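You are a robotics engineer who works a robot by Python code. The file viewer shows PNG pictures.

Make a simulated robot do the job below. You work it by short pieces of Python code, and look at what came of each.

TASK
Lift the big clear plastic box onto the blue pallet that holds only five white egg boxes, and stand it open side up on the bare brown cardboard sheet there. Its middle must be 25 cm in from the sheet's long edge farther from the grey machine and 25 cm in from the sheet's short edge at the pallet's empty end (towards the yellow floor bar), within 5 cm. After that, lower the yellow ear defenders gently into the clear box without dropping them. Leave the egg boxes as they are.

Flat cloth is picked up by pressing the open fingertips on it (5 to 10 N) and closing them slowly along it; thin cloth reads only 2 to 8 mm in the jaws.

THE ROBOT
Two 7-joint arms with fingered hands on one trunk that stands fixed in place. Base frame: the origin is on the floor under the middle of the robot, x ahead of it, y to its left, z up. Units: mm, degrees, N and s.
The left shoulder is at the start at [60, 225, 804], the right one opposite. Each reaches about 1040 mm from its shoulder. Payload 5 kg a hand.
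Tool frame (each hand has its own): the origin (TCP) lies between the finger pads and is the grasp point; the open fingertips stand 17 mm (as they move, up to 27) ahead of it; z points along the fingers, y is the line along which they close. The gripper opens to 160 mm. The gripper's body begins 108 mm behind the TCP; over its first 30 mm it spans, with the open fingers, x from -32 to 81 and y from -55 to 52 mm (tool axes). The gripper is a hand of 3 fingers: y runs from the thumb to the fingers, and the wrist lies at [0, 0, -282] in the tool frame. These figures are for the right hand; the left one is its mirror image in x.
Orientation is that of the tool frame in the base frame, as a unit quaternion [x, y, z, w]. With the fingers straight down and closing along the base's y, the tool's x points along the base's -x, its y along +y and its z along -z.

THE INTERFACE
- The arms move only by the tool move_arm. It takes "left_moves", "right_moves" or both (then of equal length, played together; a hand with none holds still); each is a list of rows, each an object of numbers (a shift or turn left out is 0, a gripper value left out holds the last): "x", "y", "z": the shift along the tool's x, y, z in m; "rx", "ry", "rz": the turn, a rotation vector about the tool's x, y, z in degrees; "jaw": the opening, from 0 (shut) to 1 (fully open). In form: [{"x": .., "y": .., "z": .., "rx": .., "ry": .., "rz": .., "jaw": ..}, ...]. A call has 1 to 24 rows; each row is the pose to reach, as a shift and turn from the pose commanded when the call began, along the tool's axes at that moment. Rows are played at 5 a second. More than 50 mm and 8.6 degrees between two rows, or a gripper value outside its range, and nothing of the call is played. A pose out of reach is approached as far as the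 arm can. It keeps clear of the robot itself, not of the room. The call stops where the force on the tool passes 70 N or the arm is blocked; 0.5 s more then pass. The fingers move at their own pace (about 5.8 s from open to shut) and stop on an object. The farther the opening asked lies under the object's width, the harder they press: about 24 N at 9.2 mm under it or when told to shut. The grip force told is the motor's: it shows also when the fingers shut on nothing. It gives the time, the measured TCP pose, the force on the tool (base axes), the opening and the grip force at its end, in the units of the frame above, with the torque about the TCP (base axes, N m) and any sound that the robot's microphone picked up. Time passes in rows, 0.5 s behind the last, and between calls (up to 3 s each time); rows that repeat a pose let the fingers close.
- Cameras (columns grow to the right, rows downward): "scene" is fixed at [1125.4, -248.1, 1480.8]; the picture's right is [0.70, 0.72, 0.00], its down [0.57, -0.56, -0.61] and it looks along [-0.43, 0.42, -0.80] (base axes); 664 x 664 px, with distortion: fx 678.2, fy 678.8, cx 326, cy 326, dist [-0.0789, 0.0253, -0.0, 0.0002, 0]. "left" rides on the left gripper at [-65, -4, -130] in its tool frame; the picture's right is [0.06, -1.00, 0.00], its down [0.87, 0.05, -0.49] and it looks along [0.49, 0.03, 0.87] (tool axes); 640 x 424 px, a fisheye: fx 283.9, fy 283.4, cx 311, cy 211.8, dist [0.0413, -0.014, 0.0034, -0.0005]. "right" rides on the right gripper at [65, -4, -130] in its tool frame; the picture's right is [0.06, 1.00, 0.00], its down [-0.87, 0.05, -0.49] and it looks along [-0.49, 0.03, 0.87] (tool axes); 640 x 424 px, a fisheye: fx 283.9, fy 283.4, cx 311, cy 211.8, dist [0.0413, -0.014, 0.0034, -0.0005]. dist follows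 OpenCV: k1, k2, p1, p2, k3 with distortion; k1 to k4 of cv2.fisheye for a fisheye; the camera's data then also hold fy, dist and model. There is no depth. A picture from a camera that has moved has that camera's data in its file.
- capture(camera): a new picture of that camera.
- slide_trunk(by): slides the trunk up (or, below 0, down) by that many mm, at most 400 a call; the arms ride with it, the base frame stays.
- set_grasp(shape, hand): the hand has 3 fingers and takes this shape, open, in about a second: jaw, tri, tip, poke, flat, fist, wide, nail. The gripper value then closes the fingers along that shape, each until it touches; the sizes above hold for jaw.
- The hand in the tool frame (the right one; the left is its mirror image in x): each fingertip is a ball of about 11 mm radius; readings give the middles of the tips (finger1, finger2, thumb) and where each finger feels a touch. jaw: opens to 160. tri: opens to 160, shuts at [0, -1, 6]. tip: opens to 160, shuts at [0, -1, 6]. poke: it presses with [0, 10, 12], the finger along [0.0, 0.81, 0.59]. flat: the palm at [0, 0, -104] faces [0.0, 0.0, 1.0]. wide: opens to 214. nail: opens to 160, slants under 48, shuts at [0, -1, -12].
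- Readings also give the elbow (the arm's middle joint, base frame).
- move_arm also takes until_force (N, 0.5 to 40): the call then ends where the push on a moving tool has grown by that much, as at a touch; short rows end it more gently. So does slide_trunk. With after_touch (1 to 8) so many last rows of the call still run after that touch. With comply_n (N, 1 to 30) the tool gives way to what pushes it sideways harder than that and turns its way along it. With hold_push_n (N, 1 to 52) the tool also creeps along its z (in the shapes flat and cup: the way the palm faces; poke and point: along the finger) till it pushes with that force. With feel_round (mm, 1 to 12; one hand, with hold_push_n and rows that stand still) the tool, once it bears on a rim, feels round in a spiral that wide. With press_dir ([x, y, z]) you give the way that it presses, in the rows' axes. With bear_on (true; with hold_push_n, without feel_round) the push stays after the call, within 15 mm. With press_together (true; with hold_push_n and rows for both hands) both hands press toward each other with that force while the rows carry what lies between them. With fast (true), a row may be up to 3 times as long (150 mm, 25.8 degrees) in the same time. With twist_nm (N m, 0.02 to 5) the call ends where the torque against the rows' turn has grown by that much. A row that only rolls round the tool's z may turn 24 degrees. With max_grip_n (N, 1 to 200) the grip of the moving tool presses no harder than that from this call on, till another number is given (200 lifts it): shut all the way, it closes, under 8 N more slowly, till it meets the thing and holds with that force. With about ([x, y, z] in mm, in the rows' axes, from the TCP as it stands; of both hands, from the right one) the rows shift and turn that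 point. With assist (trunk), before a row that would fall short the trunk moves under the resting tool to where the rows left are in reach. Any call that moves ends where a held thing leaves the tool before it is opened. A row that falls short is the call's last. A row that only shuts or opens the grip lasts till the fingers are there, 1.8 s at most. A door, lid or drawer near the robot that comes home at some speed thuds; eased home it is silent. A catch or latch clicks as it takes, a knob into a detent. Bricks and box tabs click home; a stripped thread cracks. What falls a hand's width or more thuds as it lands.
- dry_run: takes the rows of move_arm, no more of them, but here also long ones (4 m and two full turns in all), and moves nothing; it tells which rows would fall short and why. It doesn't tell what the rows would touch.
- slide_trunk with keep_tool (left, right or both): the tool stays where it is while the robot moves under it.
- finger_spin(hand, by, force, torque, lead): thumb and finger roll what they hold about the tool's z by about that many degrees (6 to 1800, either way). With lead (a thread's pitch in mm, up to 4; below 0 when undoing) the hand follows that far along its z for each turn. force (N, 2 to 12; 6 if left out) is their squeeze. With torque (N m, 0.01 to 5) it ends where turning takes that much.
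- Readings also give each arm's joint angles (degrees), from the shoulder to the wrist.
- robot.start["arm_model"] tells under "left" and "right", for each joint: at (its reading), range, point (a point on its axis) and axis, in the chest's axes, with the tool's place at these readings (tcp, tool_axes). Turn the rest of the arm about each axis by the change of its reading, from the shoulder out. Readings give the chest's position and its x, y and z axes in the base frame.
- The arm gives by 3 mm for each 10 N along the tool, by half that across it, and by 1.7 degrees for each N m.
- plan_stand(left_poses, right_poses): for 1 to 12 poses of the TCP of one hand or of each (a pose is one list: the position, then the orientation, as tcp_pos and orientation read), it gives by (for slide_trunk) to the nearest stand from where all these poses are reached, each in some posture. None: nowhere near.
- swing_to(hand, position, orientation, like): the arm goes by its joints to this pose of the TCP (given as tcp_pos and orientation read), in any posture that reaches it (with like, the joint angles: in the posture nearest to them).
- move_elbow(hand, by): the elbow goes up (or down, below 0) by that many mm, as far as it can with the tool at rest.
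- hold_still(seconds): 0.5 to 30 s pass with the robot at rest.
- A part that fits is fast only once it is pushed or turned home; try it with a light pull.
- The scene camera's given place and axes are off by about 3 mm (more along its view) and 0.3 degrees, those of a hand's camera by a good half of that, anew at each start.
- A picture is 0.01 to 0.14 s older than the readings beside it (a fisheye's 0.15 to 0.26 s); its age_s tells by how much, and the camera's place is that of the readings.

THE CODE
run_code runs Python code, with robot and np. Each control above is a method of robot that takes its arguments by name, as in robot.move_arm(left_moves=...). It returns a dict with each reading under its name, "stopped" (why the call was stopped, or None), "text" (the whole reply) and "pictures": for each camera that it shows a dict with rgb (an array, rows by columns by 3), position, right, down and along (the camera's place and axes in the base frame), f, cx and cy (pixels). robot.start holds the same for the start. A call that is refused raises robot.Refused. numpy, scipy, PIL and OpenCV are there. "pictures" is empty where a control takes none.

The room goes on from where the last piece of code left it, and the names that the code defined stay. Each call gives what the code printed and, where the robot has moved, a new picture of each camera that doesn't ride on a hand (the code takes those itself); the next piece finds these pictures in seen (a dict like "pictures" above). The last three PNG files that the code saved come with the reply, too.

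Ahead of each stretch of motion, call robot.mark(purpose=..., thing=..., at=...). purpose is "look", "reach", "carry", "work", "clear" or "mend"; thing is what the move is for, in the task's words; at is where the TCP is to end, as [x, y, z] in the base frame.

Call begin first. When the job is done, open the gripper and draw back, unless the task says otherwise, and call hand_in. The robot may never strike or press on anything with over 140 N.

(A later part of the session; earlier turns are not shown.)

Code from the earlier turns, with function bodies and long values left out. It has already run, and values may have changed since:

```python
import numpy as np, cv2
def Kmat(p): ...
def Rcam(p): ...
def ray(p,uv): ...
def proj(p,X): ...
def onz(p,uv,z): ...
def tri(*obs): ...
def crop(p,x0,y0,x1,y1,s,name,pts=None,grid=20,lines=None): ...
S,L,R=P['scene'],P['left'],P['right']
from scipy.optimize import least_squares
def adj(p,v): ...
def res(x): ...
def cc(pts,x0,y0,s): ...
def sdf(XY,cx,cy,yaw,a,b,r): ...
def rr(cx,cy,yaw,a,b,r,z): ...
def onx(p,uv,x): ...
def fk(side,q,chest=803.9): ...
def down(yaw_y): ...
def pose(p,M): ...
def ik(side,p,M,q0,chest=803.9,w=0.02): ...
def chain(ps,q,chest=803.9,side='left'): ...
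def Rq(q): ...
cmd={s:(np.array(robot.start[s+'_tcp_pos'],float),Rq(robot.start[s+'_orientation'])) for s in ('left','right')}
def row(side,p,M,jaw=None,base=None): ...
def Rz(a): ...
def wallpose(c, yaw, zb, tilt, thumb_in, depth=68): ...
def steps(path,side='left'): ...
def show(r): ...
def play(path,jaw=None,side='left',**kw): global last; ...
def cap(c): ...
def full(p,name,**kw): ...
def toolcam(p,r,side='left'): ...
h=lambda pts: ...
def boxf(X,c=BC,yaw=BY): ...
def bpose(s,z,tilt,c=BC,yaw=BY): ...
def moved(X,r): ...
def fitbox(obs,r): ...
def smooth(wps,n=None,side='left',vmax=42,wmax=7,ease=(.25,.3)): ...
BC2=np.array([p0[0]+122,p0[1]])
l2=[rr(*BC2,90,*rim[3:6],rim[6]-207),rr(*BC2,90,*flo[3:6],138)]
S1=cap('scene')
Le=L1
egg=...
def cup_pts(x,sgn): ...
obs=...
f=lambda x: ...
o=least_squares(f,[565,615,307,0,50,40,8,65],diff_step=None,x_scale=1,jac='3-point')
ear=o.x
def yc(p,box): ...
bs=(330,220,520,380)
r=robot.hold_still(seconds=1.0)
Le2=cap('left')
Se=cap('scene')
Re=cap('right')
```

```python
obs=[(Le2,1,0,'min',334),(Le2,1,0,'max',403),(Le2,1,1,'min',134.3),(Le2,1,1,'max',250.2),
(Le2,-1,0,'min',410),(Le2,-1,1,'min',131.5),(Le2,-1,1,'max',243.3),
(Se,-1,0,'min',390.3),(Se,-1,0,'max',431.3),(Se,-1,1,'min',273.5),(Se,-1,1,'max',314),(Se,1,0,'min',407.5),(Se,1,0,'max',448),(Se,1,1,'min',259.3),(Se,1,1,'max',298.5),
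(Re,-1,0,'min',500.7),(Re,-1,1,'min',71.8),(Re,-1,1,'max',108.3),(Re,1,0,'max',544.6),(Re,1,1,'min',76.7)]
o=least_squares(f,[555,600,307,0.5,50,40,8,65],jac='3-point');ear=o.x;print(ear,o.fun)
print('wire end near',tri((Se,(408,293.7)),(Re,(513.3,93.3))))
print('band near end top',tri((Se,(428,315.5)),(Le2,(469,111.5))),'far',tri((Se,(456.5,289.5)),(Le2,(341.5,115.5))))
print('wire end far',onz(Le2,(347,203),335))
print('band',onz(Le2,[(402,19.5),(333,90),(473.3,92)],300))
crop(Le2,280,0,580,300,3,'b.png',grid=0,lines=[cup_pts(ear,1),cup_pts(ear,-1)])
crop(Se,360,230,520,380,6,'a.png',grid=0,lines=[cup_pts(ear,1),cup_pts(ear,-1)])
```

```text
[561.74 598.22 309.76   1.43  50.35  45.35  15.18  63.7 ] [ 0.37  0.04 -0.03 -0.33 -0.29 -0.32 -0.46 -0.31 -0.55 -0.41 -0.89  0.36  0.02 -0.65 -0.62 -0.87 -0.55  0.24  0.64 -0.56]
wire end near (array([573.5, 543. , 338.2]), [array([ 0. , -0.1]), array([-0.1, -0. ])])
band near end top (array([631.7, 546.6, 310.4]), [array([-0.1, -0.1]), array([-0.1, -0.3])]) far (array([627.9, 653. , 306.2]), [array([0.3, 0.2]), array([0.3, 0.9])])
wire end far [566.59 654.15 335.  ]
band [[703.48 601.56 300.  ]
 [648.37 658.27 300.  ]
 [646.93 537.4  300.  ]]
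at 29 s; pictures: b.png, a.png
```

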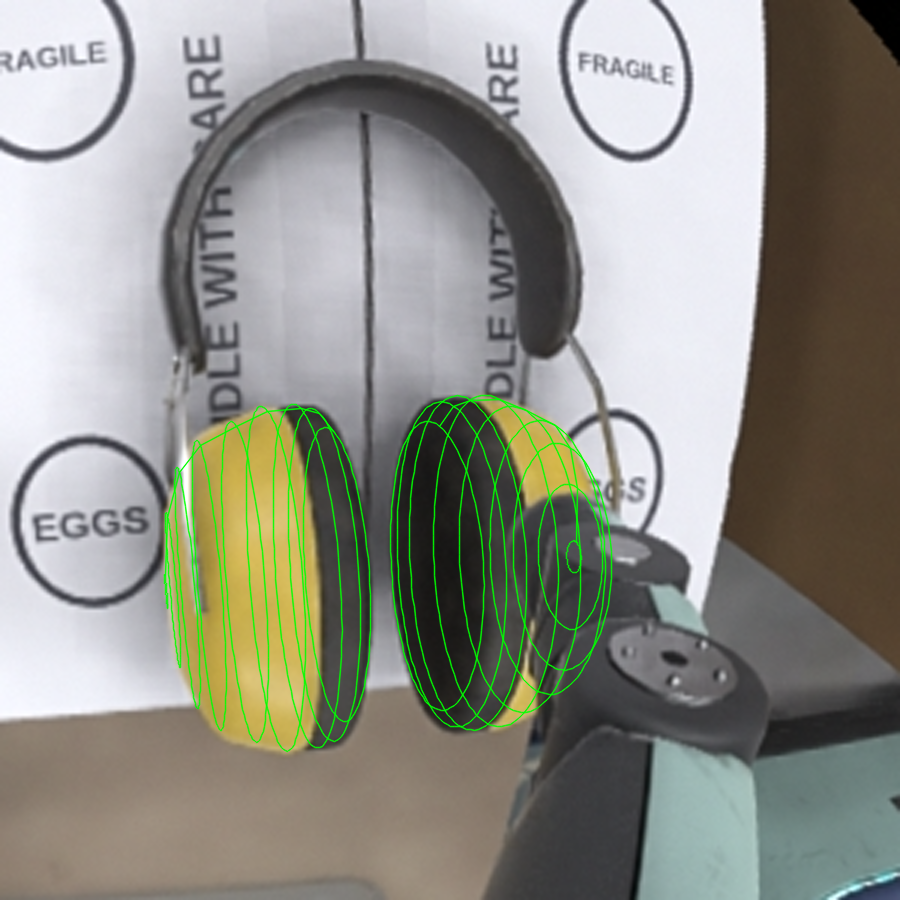

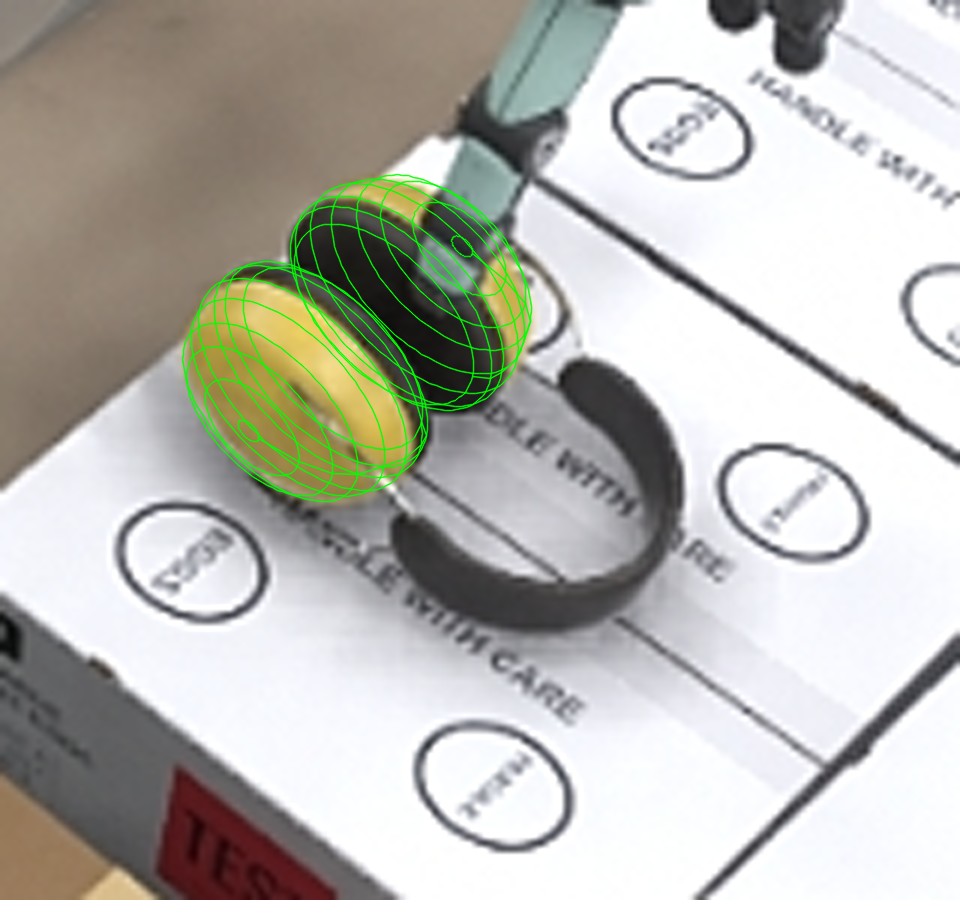

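```python
GE=np.array([565.,598.3,310.]);ME=down(91.4)
path=smooth([([573,612,394],down(91)),([565,598.6,365],ME),(GE,ME)],n=11,ease=(.3,.4));print(steps(path),[p.round() for p,_ in path])
robot.mark(purpose='reach',thing='yellow ear defenders',at=[float(v) for v in GE])
r=play(path,jaw=1)
L1=cap('left');S1=cap('scene')
full(L1,'a.png',lines=[cup_pts(ear,1)[270:360],cup_pts(ear,-1)[270:360]]);crop(S1,340,190,520,380,5,'b.png',grid=0)
```

```text
(11, np.float64(22.0), np.float64(0.6)) [array([605., 677., 395.]), array([600., 666., 395.]), array([592., 650., 395.]), array([583., 630., 395.]), array([572., 611., 394.]), array([566., 600., 376.]), array([565., 598., 354.]), array([565., 598., 336.]), array([565., 598., 322.]), array([565., 598., 314.]), array([565., 598., 310.])]
t: 31.1
left_tcp_pos: [565.1, 598.1, 310.3]
left_orientation: [-0.01, 1.0, 0.003, 0.0]
left_force: [-0.3, 0.3, 0.2]
left_ft_torque: [0.0, -0.03, 0.0]
left_gripper_width: 158.8
left_grasp_force: 0.0
left_shape: jaw
left_fingertips: [[-14.5, 89.9, 7.5], [15.6, 89.8, 6.6], [-0.3, -92.2, 4.2]]
left_joint angles: [25.2, 66.4, -27.4, 70.9, 4.8, 39.4, 35.2]
left_elbow: [400.1, 435.7, 862.0]
left joints allow a turn about the tool's z of: [240.0, -180.0]
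trunk travel left (down, up): [-191.0, 399.0]
chest position: [0.8, -0.4, 804.5]
stopped None | err [ 0.1 -0.2  0.3] [ 0.34  0.   -0.25]
at 31 s; pictures: scene, a.png, b.png
```

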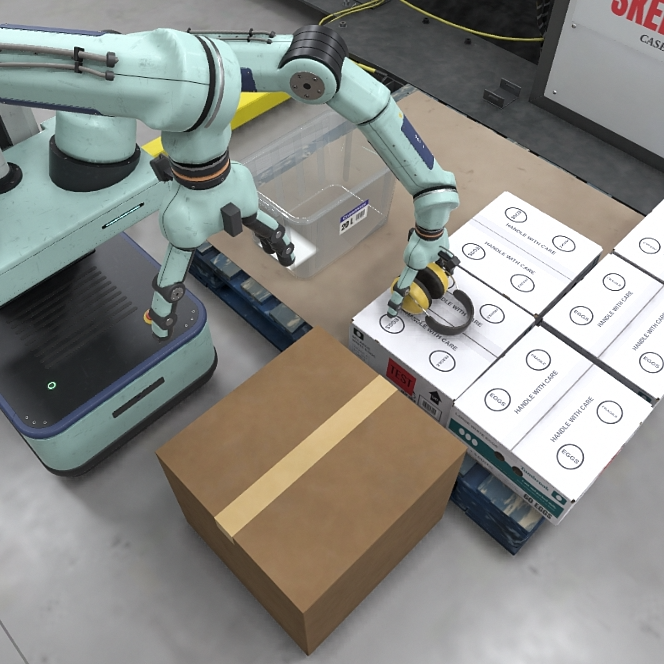

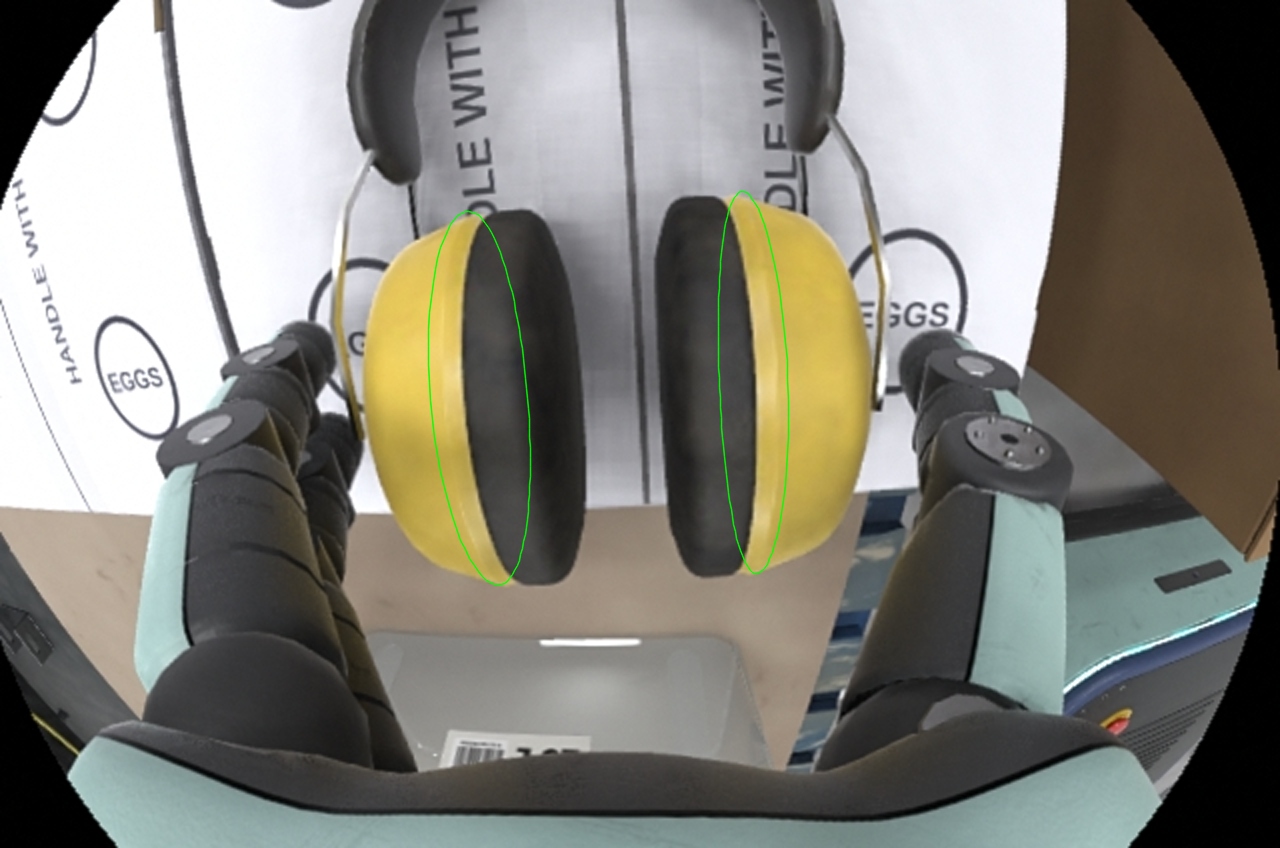

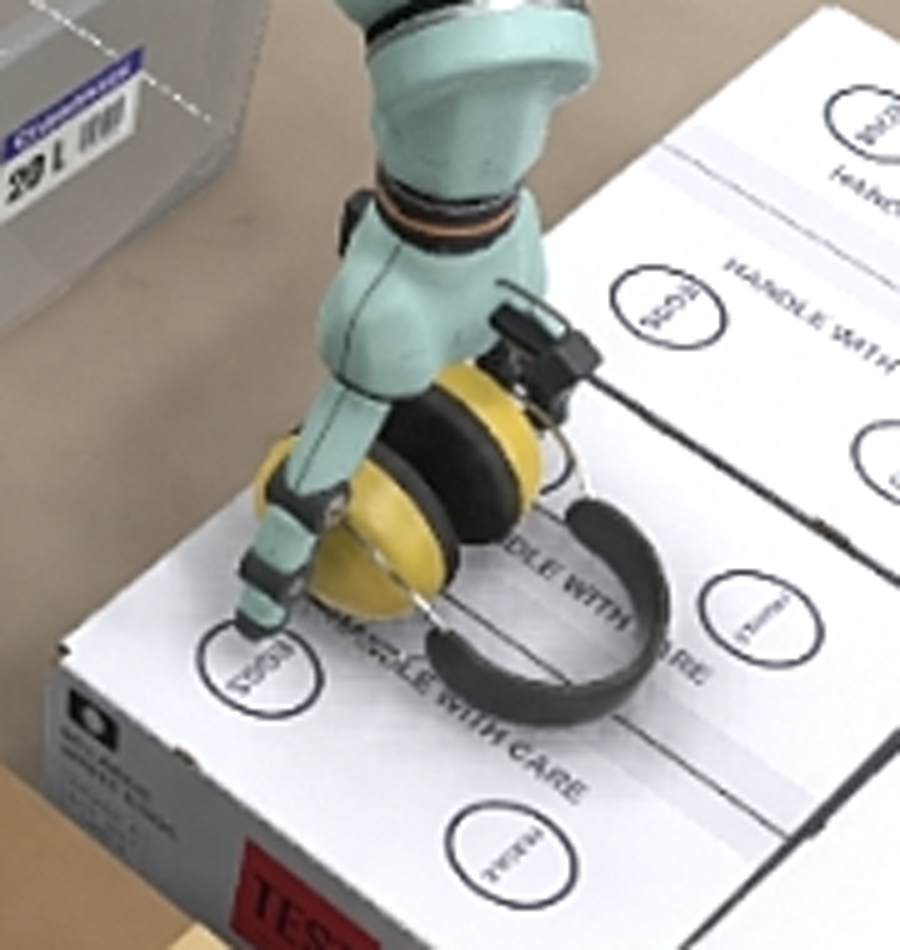

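```python
r=play([(GE,ME)],jaw=0.66)
L1=cap('left');full(L1,'a.png')
```

```text
t: 33.3
left_tcp_pos: [565.4, 598.0, 310.6]
left_orientation: [-0.011, 1.0, 0.004, 0.0]
left_force: [0.5, -1.2, 2.7]
left_mean force: [0.06, -0.53, 0.13]
left_ft_torque: [0.09, 0.02, -0.01]
left_gripper_width: 121.8
left_grasp_force: 24.5
left_shape: jaw
left_fingertips: [[-14.6, 69.7, 6.4], [14.6, 69.7, 7.6], [-0.2, -72.7, 5.8]]
left_touch: [[-15.6, 63.2, 7.0], [14.7, 62.0, 6.7], [-0.6, -64.7, 4.8]]
left_joint angles: [25.1, 66.4, -27.5, 71.0, 4.8, 39.2, 35.3]
left_elbow: [400.1, 435.7, 862.0]
left joints allow a turn about the tool's z of: [240.0, -180.0]
trunk travel left (down, up): [-191.0, 399.0]
chest position: [0.7, -0.6, 804.5]
stopped None | err [ 0.4 -0.3  0.6] [ 0.46  0.01 -0.14]
at 33 s; pictures: scene, a.png
```

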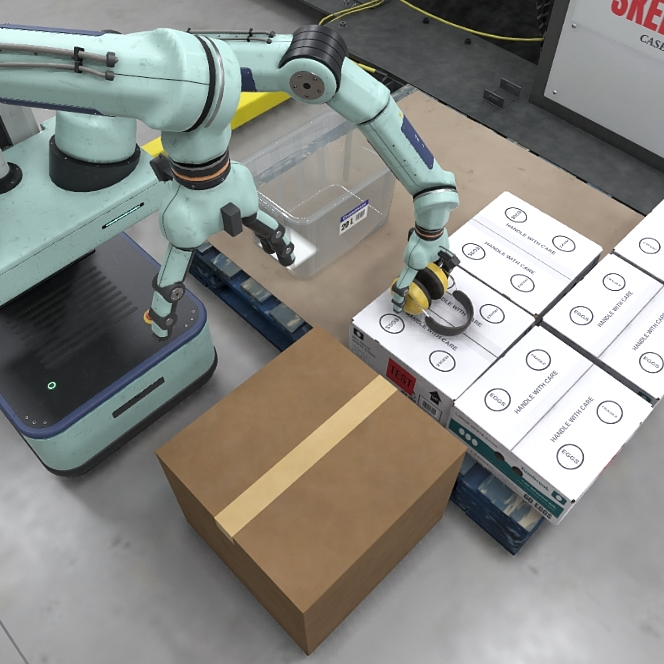

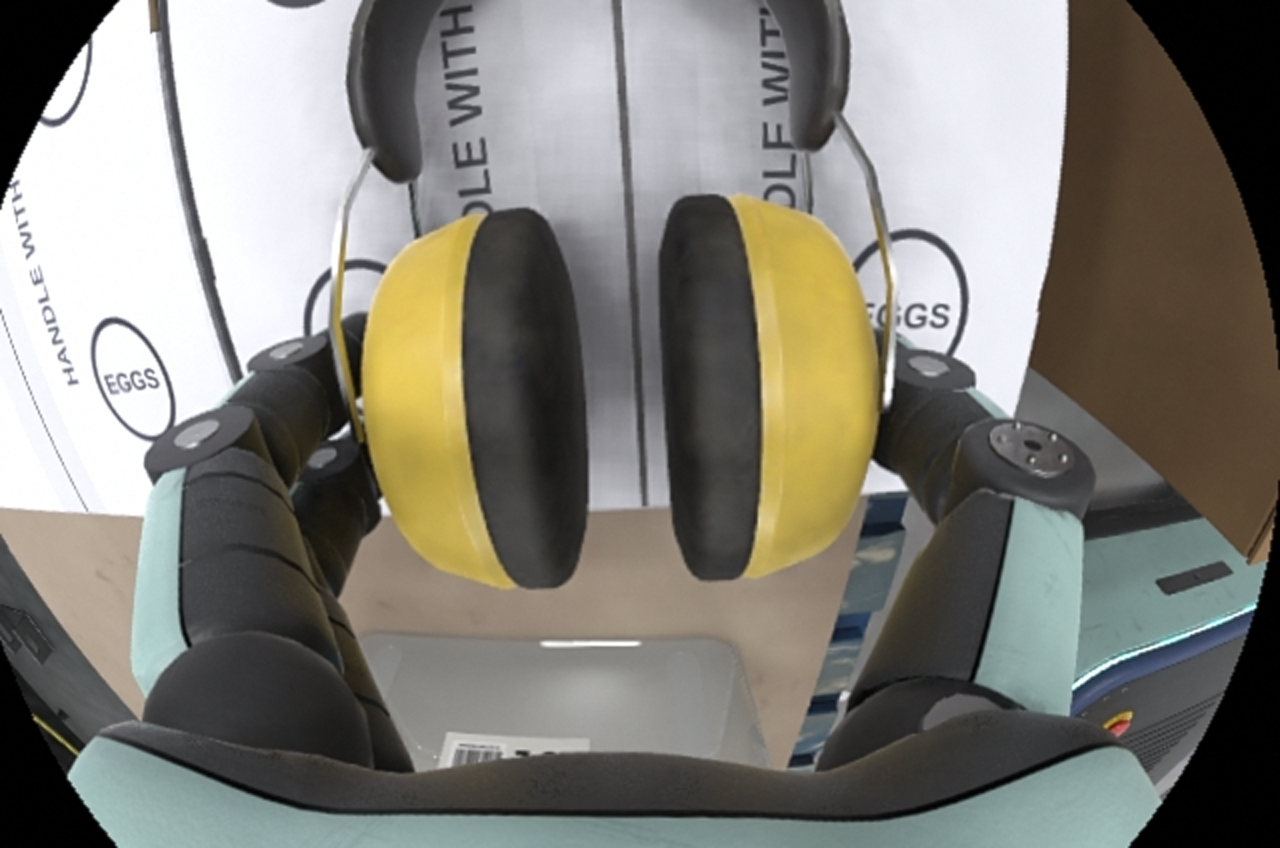

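```python
Lh=L1
PE=np.array([BC2[0],640,185.]);MP=down(180)
robot.mark(purpose='carry',thing='yellow ear defenders',at=[float(v) for v in PE])
path=smooth([([563,598.5,370],ME),([520,604,455],down(100))],n=10,ease=(.5,.25));print(steps(path))
r=play(path)
L1=cap('left');full(L1,'a.png',lines=l2);print(yc(Lh,(150,60,480,320)),yc(L1,(150,60,480,320)))
```

```text
(10, np.float64(23.6), np.float64(2.6))
t: 35.8
left_tcp_pos: [519.1, 602.3, 454.7]
left_orientation: [-0.084, 0.996, 0.002, 0.003]
left_force: [0.2, 0.9, -2.2]
left_ft_torque: [-0.03, -0.01, -0.02]
left_gripper_width: 121.7
left_grasp_force: 24.1
left_shape: jaw
left_fingertips: [[-14.6, 69.7, 6.4], [14.6, 69.7, 7.6], [-0.2, -72.7, 5.8]]
left_touch: [[-15.3, 61.4, 7.2], [15.0, 62.0, 7.4], [-0.1, -63.9, 5.5]]
left_joint angles: [17.9, 47.1, -33.7, 88.6, 3.5, 42.5, 38.5]
left_elbow: [352.4, 420.7, 996.2]
left joints allow a turn about the tool's z of: [250.0, -190.0]
trunk travel left (down, up): [-191.0, 399.0]
chest position: [0.9, -0.3, 804.4]
stopped None | err [-0.9 -1.7 -0.3] [ 0.26 -0.32 -0.36]
(np.float64(313.8), np.float64(195.7), np.int64(16458)) (np.float64(314.9), np.float64(195.7), np.int64(16543))
at 36 s; pictures: scene, a.png
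```

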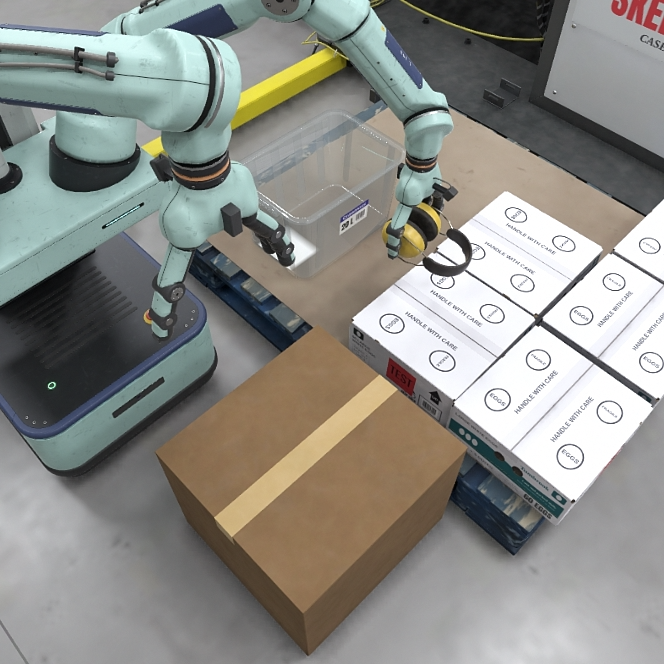

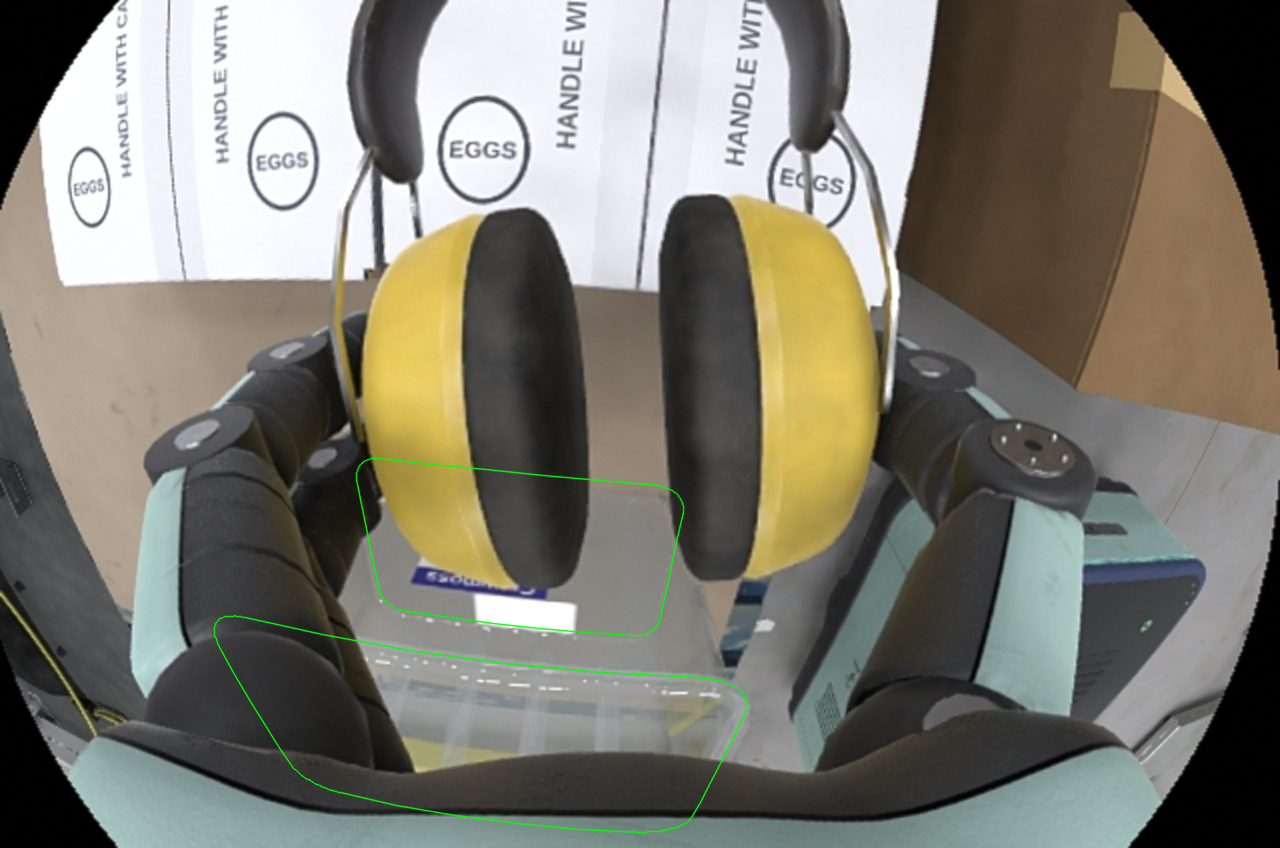

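```python
path=smooth([([440,614,470],down(117)),([185,638,468],down(174)),([PE[0],PE[1],445],MP)],n=15,ease=(.25,.3));print(steps(path))
print(robot.dry_run(left_moves=[row('left',*p) for p in path]+[row('left',[PE[0],PE[1],z],MP) for z in (400,350,300,250,200,180)])['text'])
r=play(path)
L1=cap('left');S1=cap('scene');full(L1,'a.png',lines=l2);crop(S1,200,60,500,340,4,'b.png',lines=l2,grid=0)
```

```text
(15, np.float64(32.5), np.float64(7.1))
every row is in reach
left fingertips at the last pose, as now bent (base frame): [[81.0, 655.0, 173.0], [81.0, 625.0, 173.0], [224.0, 640.0, 174.0]]
t: 39.2
left_tcp_pos: [150.5, 639.1, 444.9]
left_orientation: [-0.705, 0.709, 0.001, 0.0]
left_force: [0.4, 0.1, -2.1]
left_ft_torque: [-0.02, 0.04, 0.01]
left_gripper_width: 121.7
left_grasp_force: 24.0
left_shape: jaw
left_fingertips: [[-14.6, 69.7, 6.4], [14.6, 69.7, 7.6], [-0.2, -72.7, 5.8]]
left_touch: [[-15.0, 62.3, 6.3], [15.4, 62.5, 8.1], [-0.3, -63.9, 5.4]]
left_joint angles: [48.3, 29.1, -35.7, 123.2, 40.5, 19.8, 55.2]
left_elbow: [194.4, 512.0, 1056.0]
left joints allow a turn about the tool's z of: [320.0, -150.0]
trunk travel left (down, up): [-191.0, 399.0]
chest position: [1.0, -0.3, 802.1]
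stopped None | err [-2.  -0.9 -0.1] [ 0.08  0.08 -0.32]
at 39 s; pictures: scene, a.png, b.png
```

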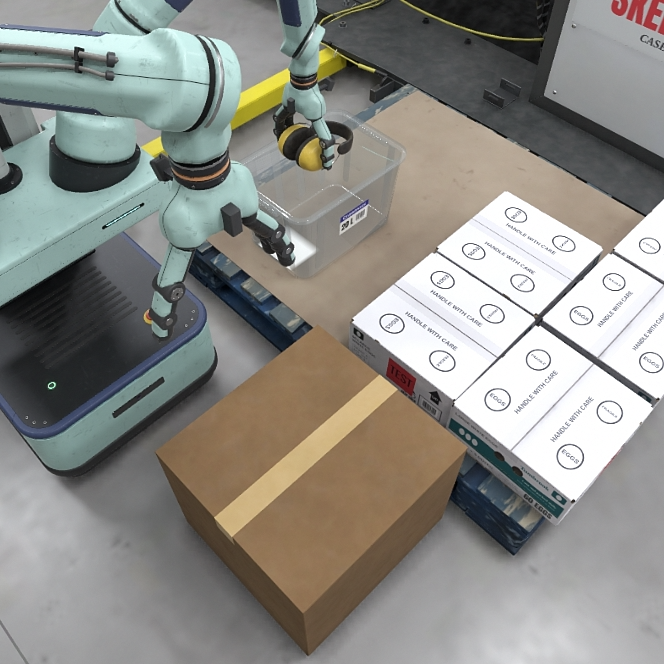

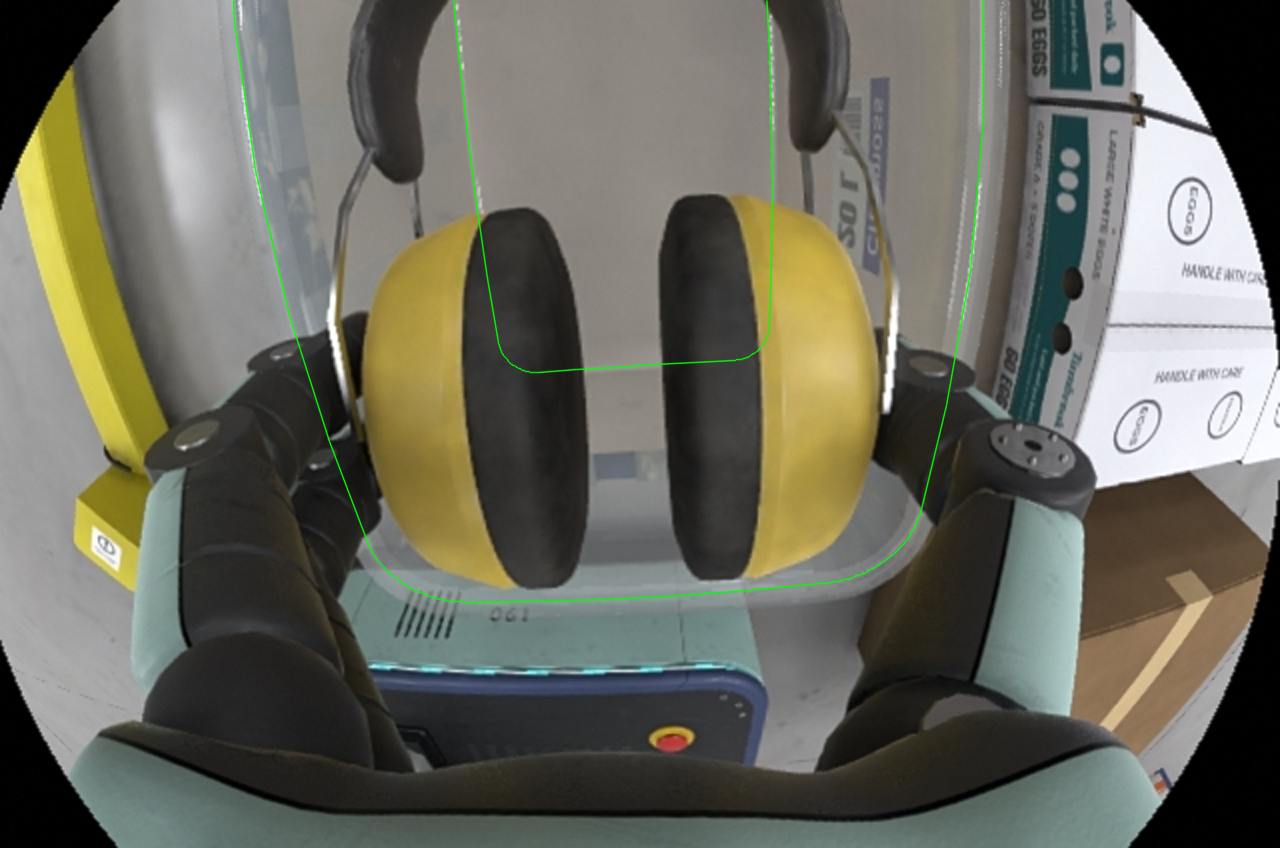

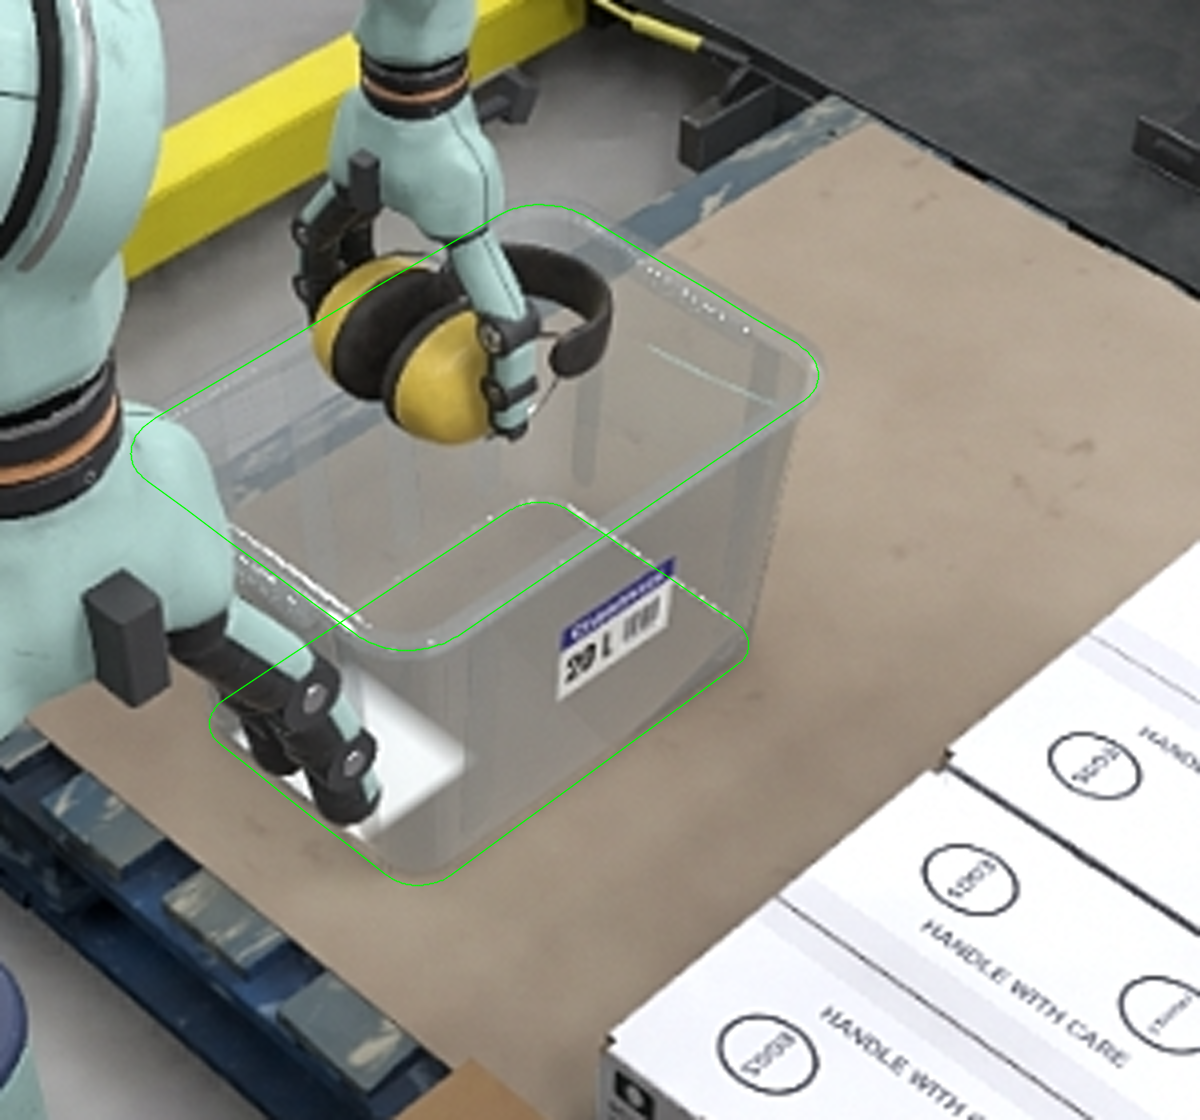

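```python
path=smooth([([PE[0]+.5,PE[1],200],MP)],n=14,ease=(.3,.45));print(steps(path))
r=play(path)
if not r['stopped'] and abs(r['left_force'][2]+2.2)<2.5:
    r=play([(np.array([PE[0]+.5,PE[1],200-2.2*i]),MP) for i in range(1,13)],until_force=3)
L1=cap('left');S1=cap('scene');full(L1,'a.png',lines=l2);crop(S1,200,60,500,340,4,'b.png',lines=l2,grid=0)
```

```text
(14, np.float64(26.4), np.float64(0.0))
t: 42.4
left_tcp_pos: [152.2, 638.8, 198.9]
left_orientation: [-0.705, 0.709, 0.001, 0.0]
left_force: [-0.3, -0.2, -1.5]
left_ft_torque: [-0.03, 0.01, 0.0]
left_gripper_width: 121.7
left_grasp_force: 23.9
left_shape: jaw
left_fingertips: [[-14.6, 69.7, 6.4], [14.6, 69.7, 7.6], [-0.2, -72.7, 5.8]]
left_touch: [[-14.5, 62.7, 7.2], [14.6, 62.1, 6.5], [0.1, -63.8, 4.8]]
left_joint angles: [79.9, 60.1, 0.5, 103.0, 56.0, -5.8, 46.4]
left_elbow: [126.9, 622.7, 834.0]
left joints allow a turn about the tool's z of: [360.0, -150.0]
trunk travel left (down, up): [-191.0, 399.0]
chest position: [1.0, -0.2, 802.1]
stopped None | err [-0.8 -1.2 -1.1] [ 0.08  0.08 -0.32]
t: 44.4
left_tcp_pos: [151.7, 639.8, 188.3]
left_orientation: [-0.705, 0.709, 0.001, -0.001]
left_force: [-0.8, -0.2, -1.7]
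left_ft_torque: [-0.01, 0.03, -0.01]
left_gripper_width: 121.1
left_grasp_force: 23.9
left_shape: jaw
left_fingertips: [[-14.6, 69.7, 6.4], [14.6, 69.7, 7.6], [-0.2, -72.7, 5.8]]
left_touch: [[-15.1, 61.8, 7.0], [14.5, 62.5, 6.2], [-0.6, -63.9, 4.3]]
left_joint angles: [80.0, 61.7, 0.6, 101.4, 55.8, -5.9, 46.5]
left_elbow: [125.6, 622.7, 821.3]
left joints allow a turn about the tool's z of: [360.0, -160.0]
trunk travel left (down, up): [-191.0, 399.0]
chest position: [1.0, -0.3, 802.0]
stopped in row 7 (left hand): the force on the tool changed by as much as was asked; the commanded pose now lies on the row's line, as far along as the tool got
stopped stopped in row 7 (left hand): the force on the tool changed by as much as was asked; the commanded pose now lies on the row's line, as far along as the tool got | err [-1.3 -0.2 14.7] [ 0.    0.16 -0.32]
at 44 s; pictures: scene, a.png, b.png
```

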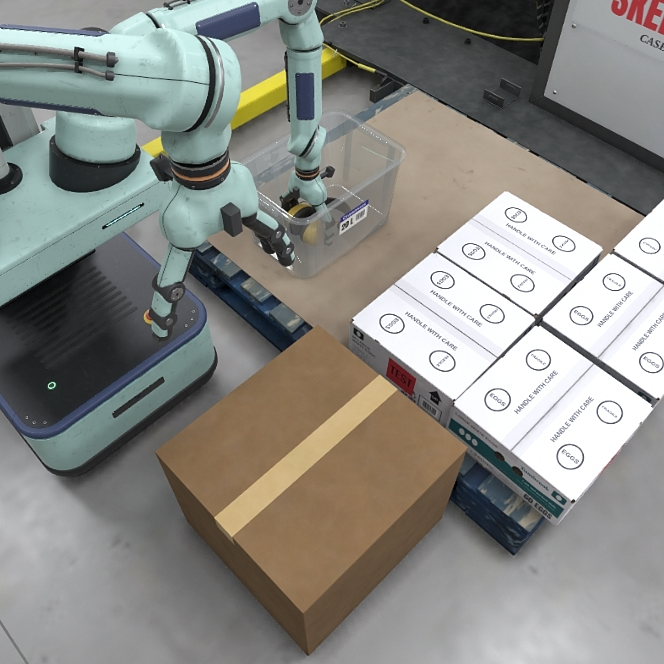

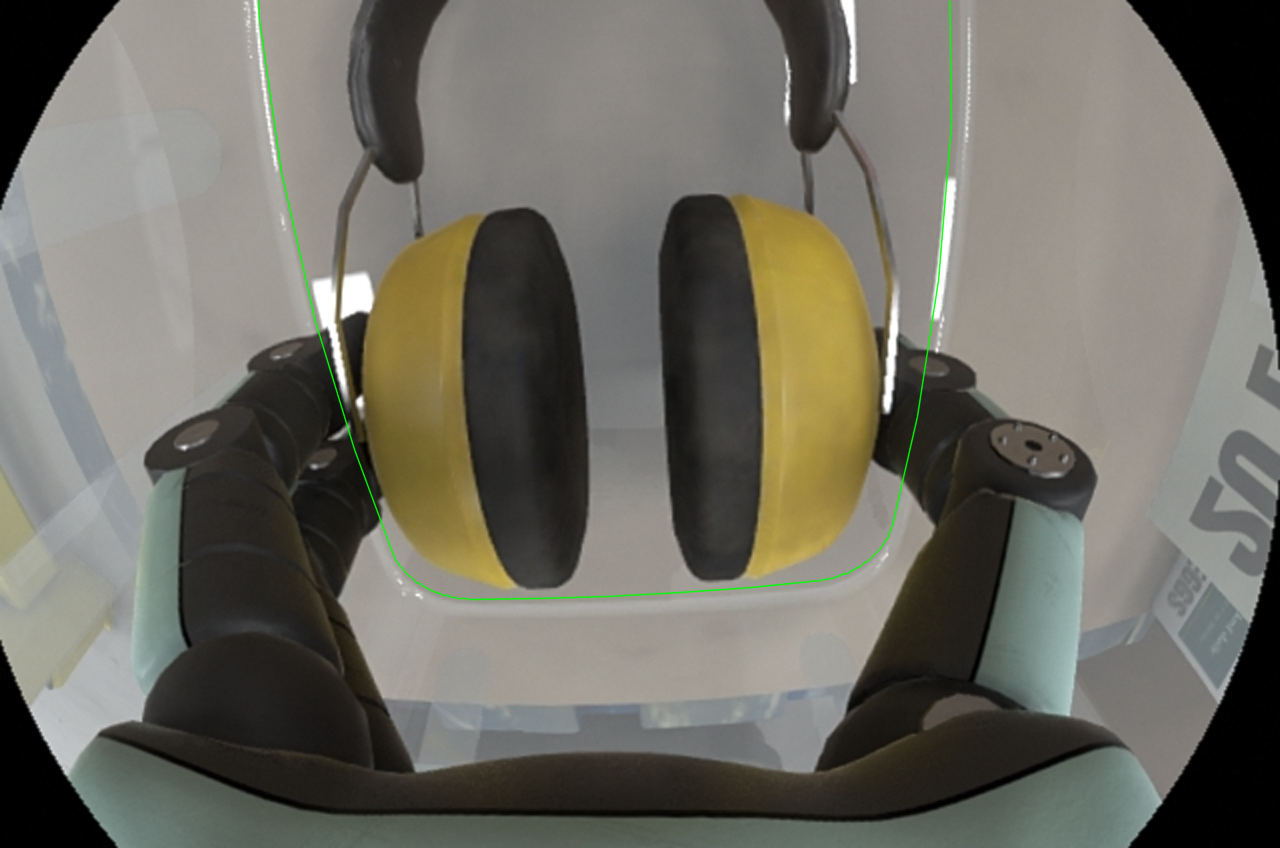

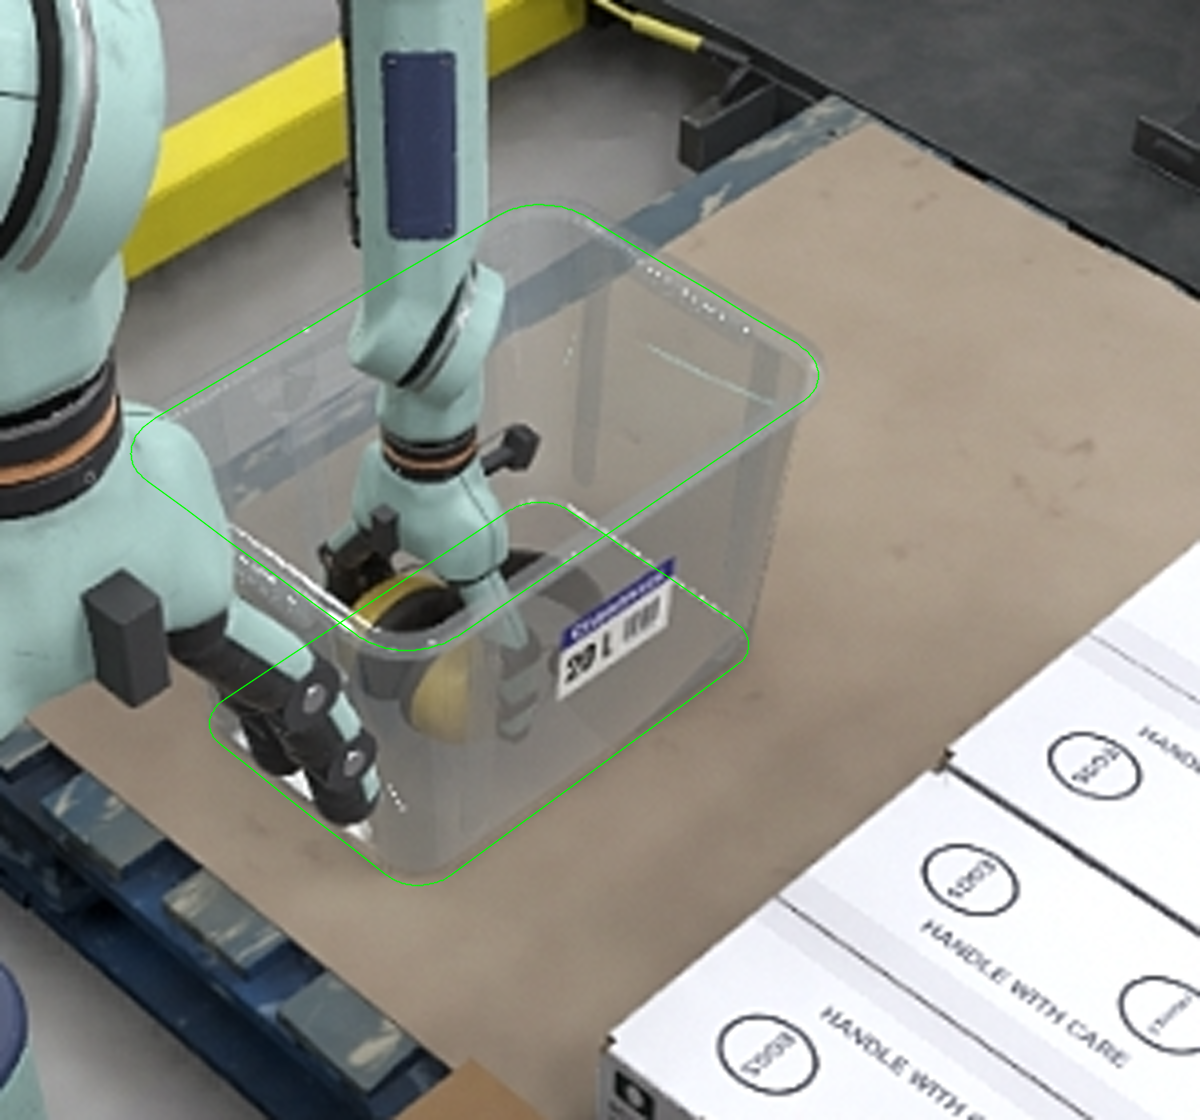

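```python
p0,M0=cmd['left']
r=play([(p0+[0,0,-1.5],M0)])
robot.mark(purpose='clear',thing='yellow ear defenders',at=[float(p0[0]),float(p0[1]),540.])
if r['left_force'][2]>-1:
    r=play([cmd['left']],jaw=.93)
L1=cap('left');full(L1,'a.png',lines=l2)
```

```text
t: 44.8
left_tcp_pos: [151.7, 639.9, 188.0]
left_orientation: [-0.705, 0.709, 0.001, -0.001]
left_force: [-0.5, -0.5, 1.9]
left_ft_torque: [-0.05, 0.14, 0.01]
left_gripper_width: 121.1
left_grasp_force: 23.9
left_shape: jaw
left_fingertips: [[-14.6, 69.7, 6.4], [14.6, 69.7, 7.6], [-0.2, -72.7, 5.8]]
left_touch: [[-15.2, 61.6, 7.6], [14.8, 62.1, 7.0], [0.1, -64.2, 5.0]]
left_joint angles: [80.0, 61.8, 0.6, 101.3, 55.8, -5.9, 46.5]
left_elbow: [125.6, 622.7, 821.3]
left joints allow a turn about the tool's z of: [360.0, -160.0]
trunk travel left (down, up): [-191.0, 399.0]
chest position: [0.9, -0.4, 802.2]
stopped None | err [0.  0.1 1.2] [0. 0. 0.]
t: 46.8
left_tcp_pos: [151.7, 639.9, 188.0]
left_orientation: [-0.705, 0.709, 0.001, 0.0]
left_force: [-0.2, -0.3, 0.9]
left_mean force: [0.23, -0.01, -0.07]
left_ft_torque: [0.02, 0.02, 0.01]
left_gripper_width: 148.0
left_grasp_force: 0.0
left_shape: jaw
left_fingertips: [[-14.9, 85.6, 7.5], [15.2, 85.0, 6.6], [0.5, -86.5, 5.5]]
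left_joint angles: [80.2, 61.8, 0.7, 101.3, 55.7, -6.0, 46.5]
left_elbow: [123.6, 625.7, 821.7]
left joints allow a turn about the tool's z of: [360.0, -160.0]
trunk travel left (down, up): [-191.0, 399.0]
chest position: [1.0, -0.3, 802.1]
stopped None | err [0.  0.1 1.2] [ 0.08 -0.08 -0.  ]
at 47 s; pictures: scene, a.png
```

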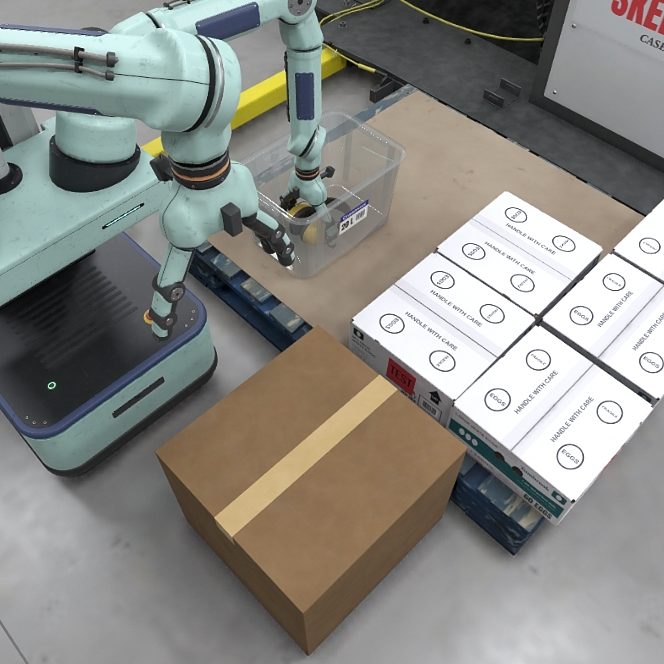

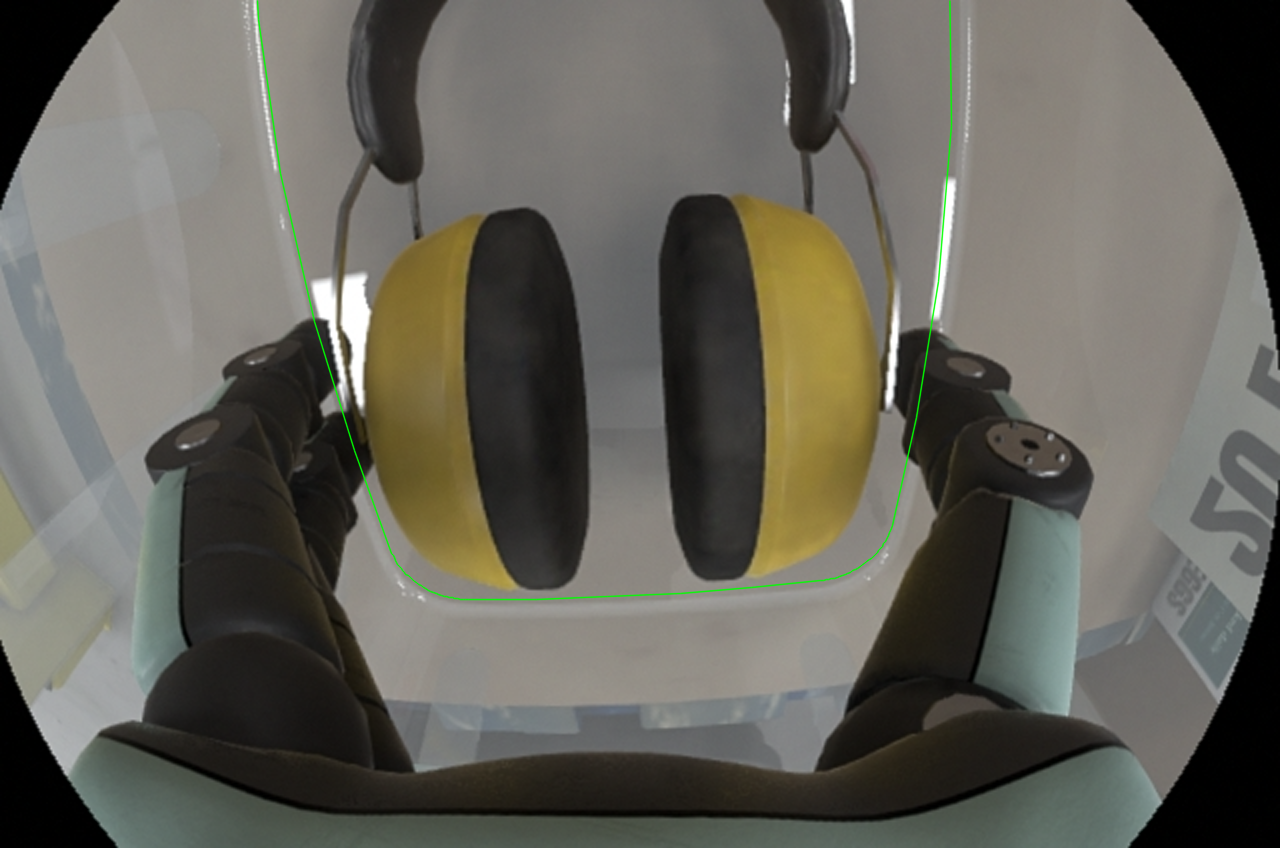

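```python
p0,M0=cmd['left']
path=smooth([([p0[0],p0[1],540],M0)],n=14,ease=(.45,.25));print(steps(path))
print(robot.dry_run(left_moves=[row('left',*p) for p in path])['text'])
r=play(path,jaw=[.93 if p[2]<420 else 1 for p,_ in path])
Lf=cap('left');Sf=cap('scene');full(Lf,'a.png',lines=l2);full(Sf,'b.png',pts=proj(Sf,egg));crop(Sf,200,60,500,340,4,'c.png',lines=l2,grid=0)
```

```text
(14, np.float64(36.6), np.float64(0.0))
every row is in reach
left fingertips at the last pose, as now bent (base frame): [[66.0, 654.0, 532.0], [66.0, 624.0, 532.0], [237.0, 638.0, 534.0]]
t: 50.0
left_tcp_pos: [150.6, 638.4, 537.8]
left_orientation: [-0.706, 0.708, 0.001, 0.001]
left_force: [-0.2, -0.7, 0.3]
left_ft_torque: [-0.04, 0.01, 0.0]
left_gripper_width: 159.1
left_grasp_force: 0.0
left_shape: jaw
left_fingertips: [[-14.9, 90.0, 7.1], [14.6, 90.5, 5.9], [-0.2, -91.7, 5.1]]
left_joint angles: [27.1, 19.5, -58.0, 124.4, 21.5, 31.7, 66.7]
left_elbow: [181.1, 444.8, 1116.5]
left joints allow a turn about the tool's z of: [310.0, -210.0]
trunk travel left (down, up): [-191.0, 399.0]
chest position: [0.9, -0.4, 802.1]
stopped None | err [-1.1 -1.4 -2.2] [ 0.16 -0.16  0.16]
at 50 s; pictures: scene, a.png, b.png, c.png
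```

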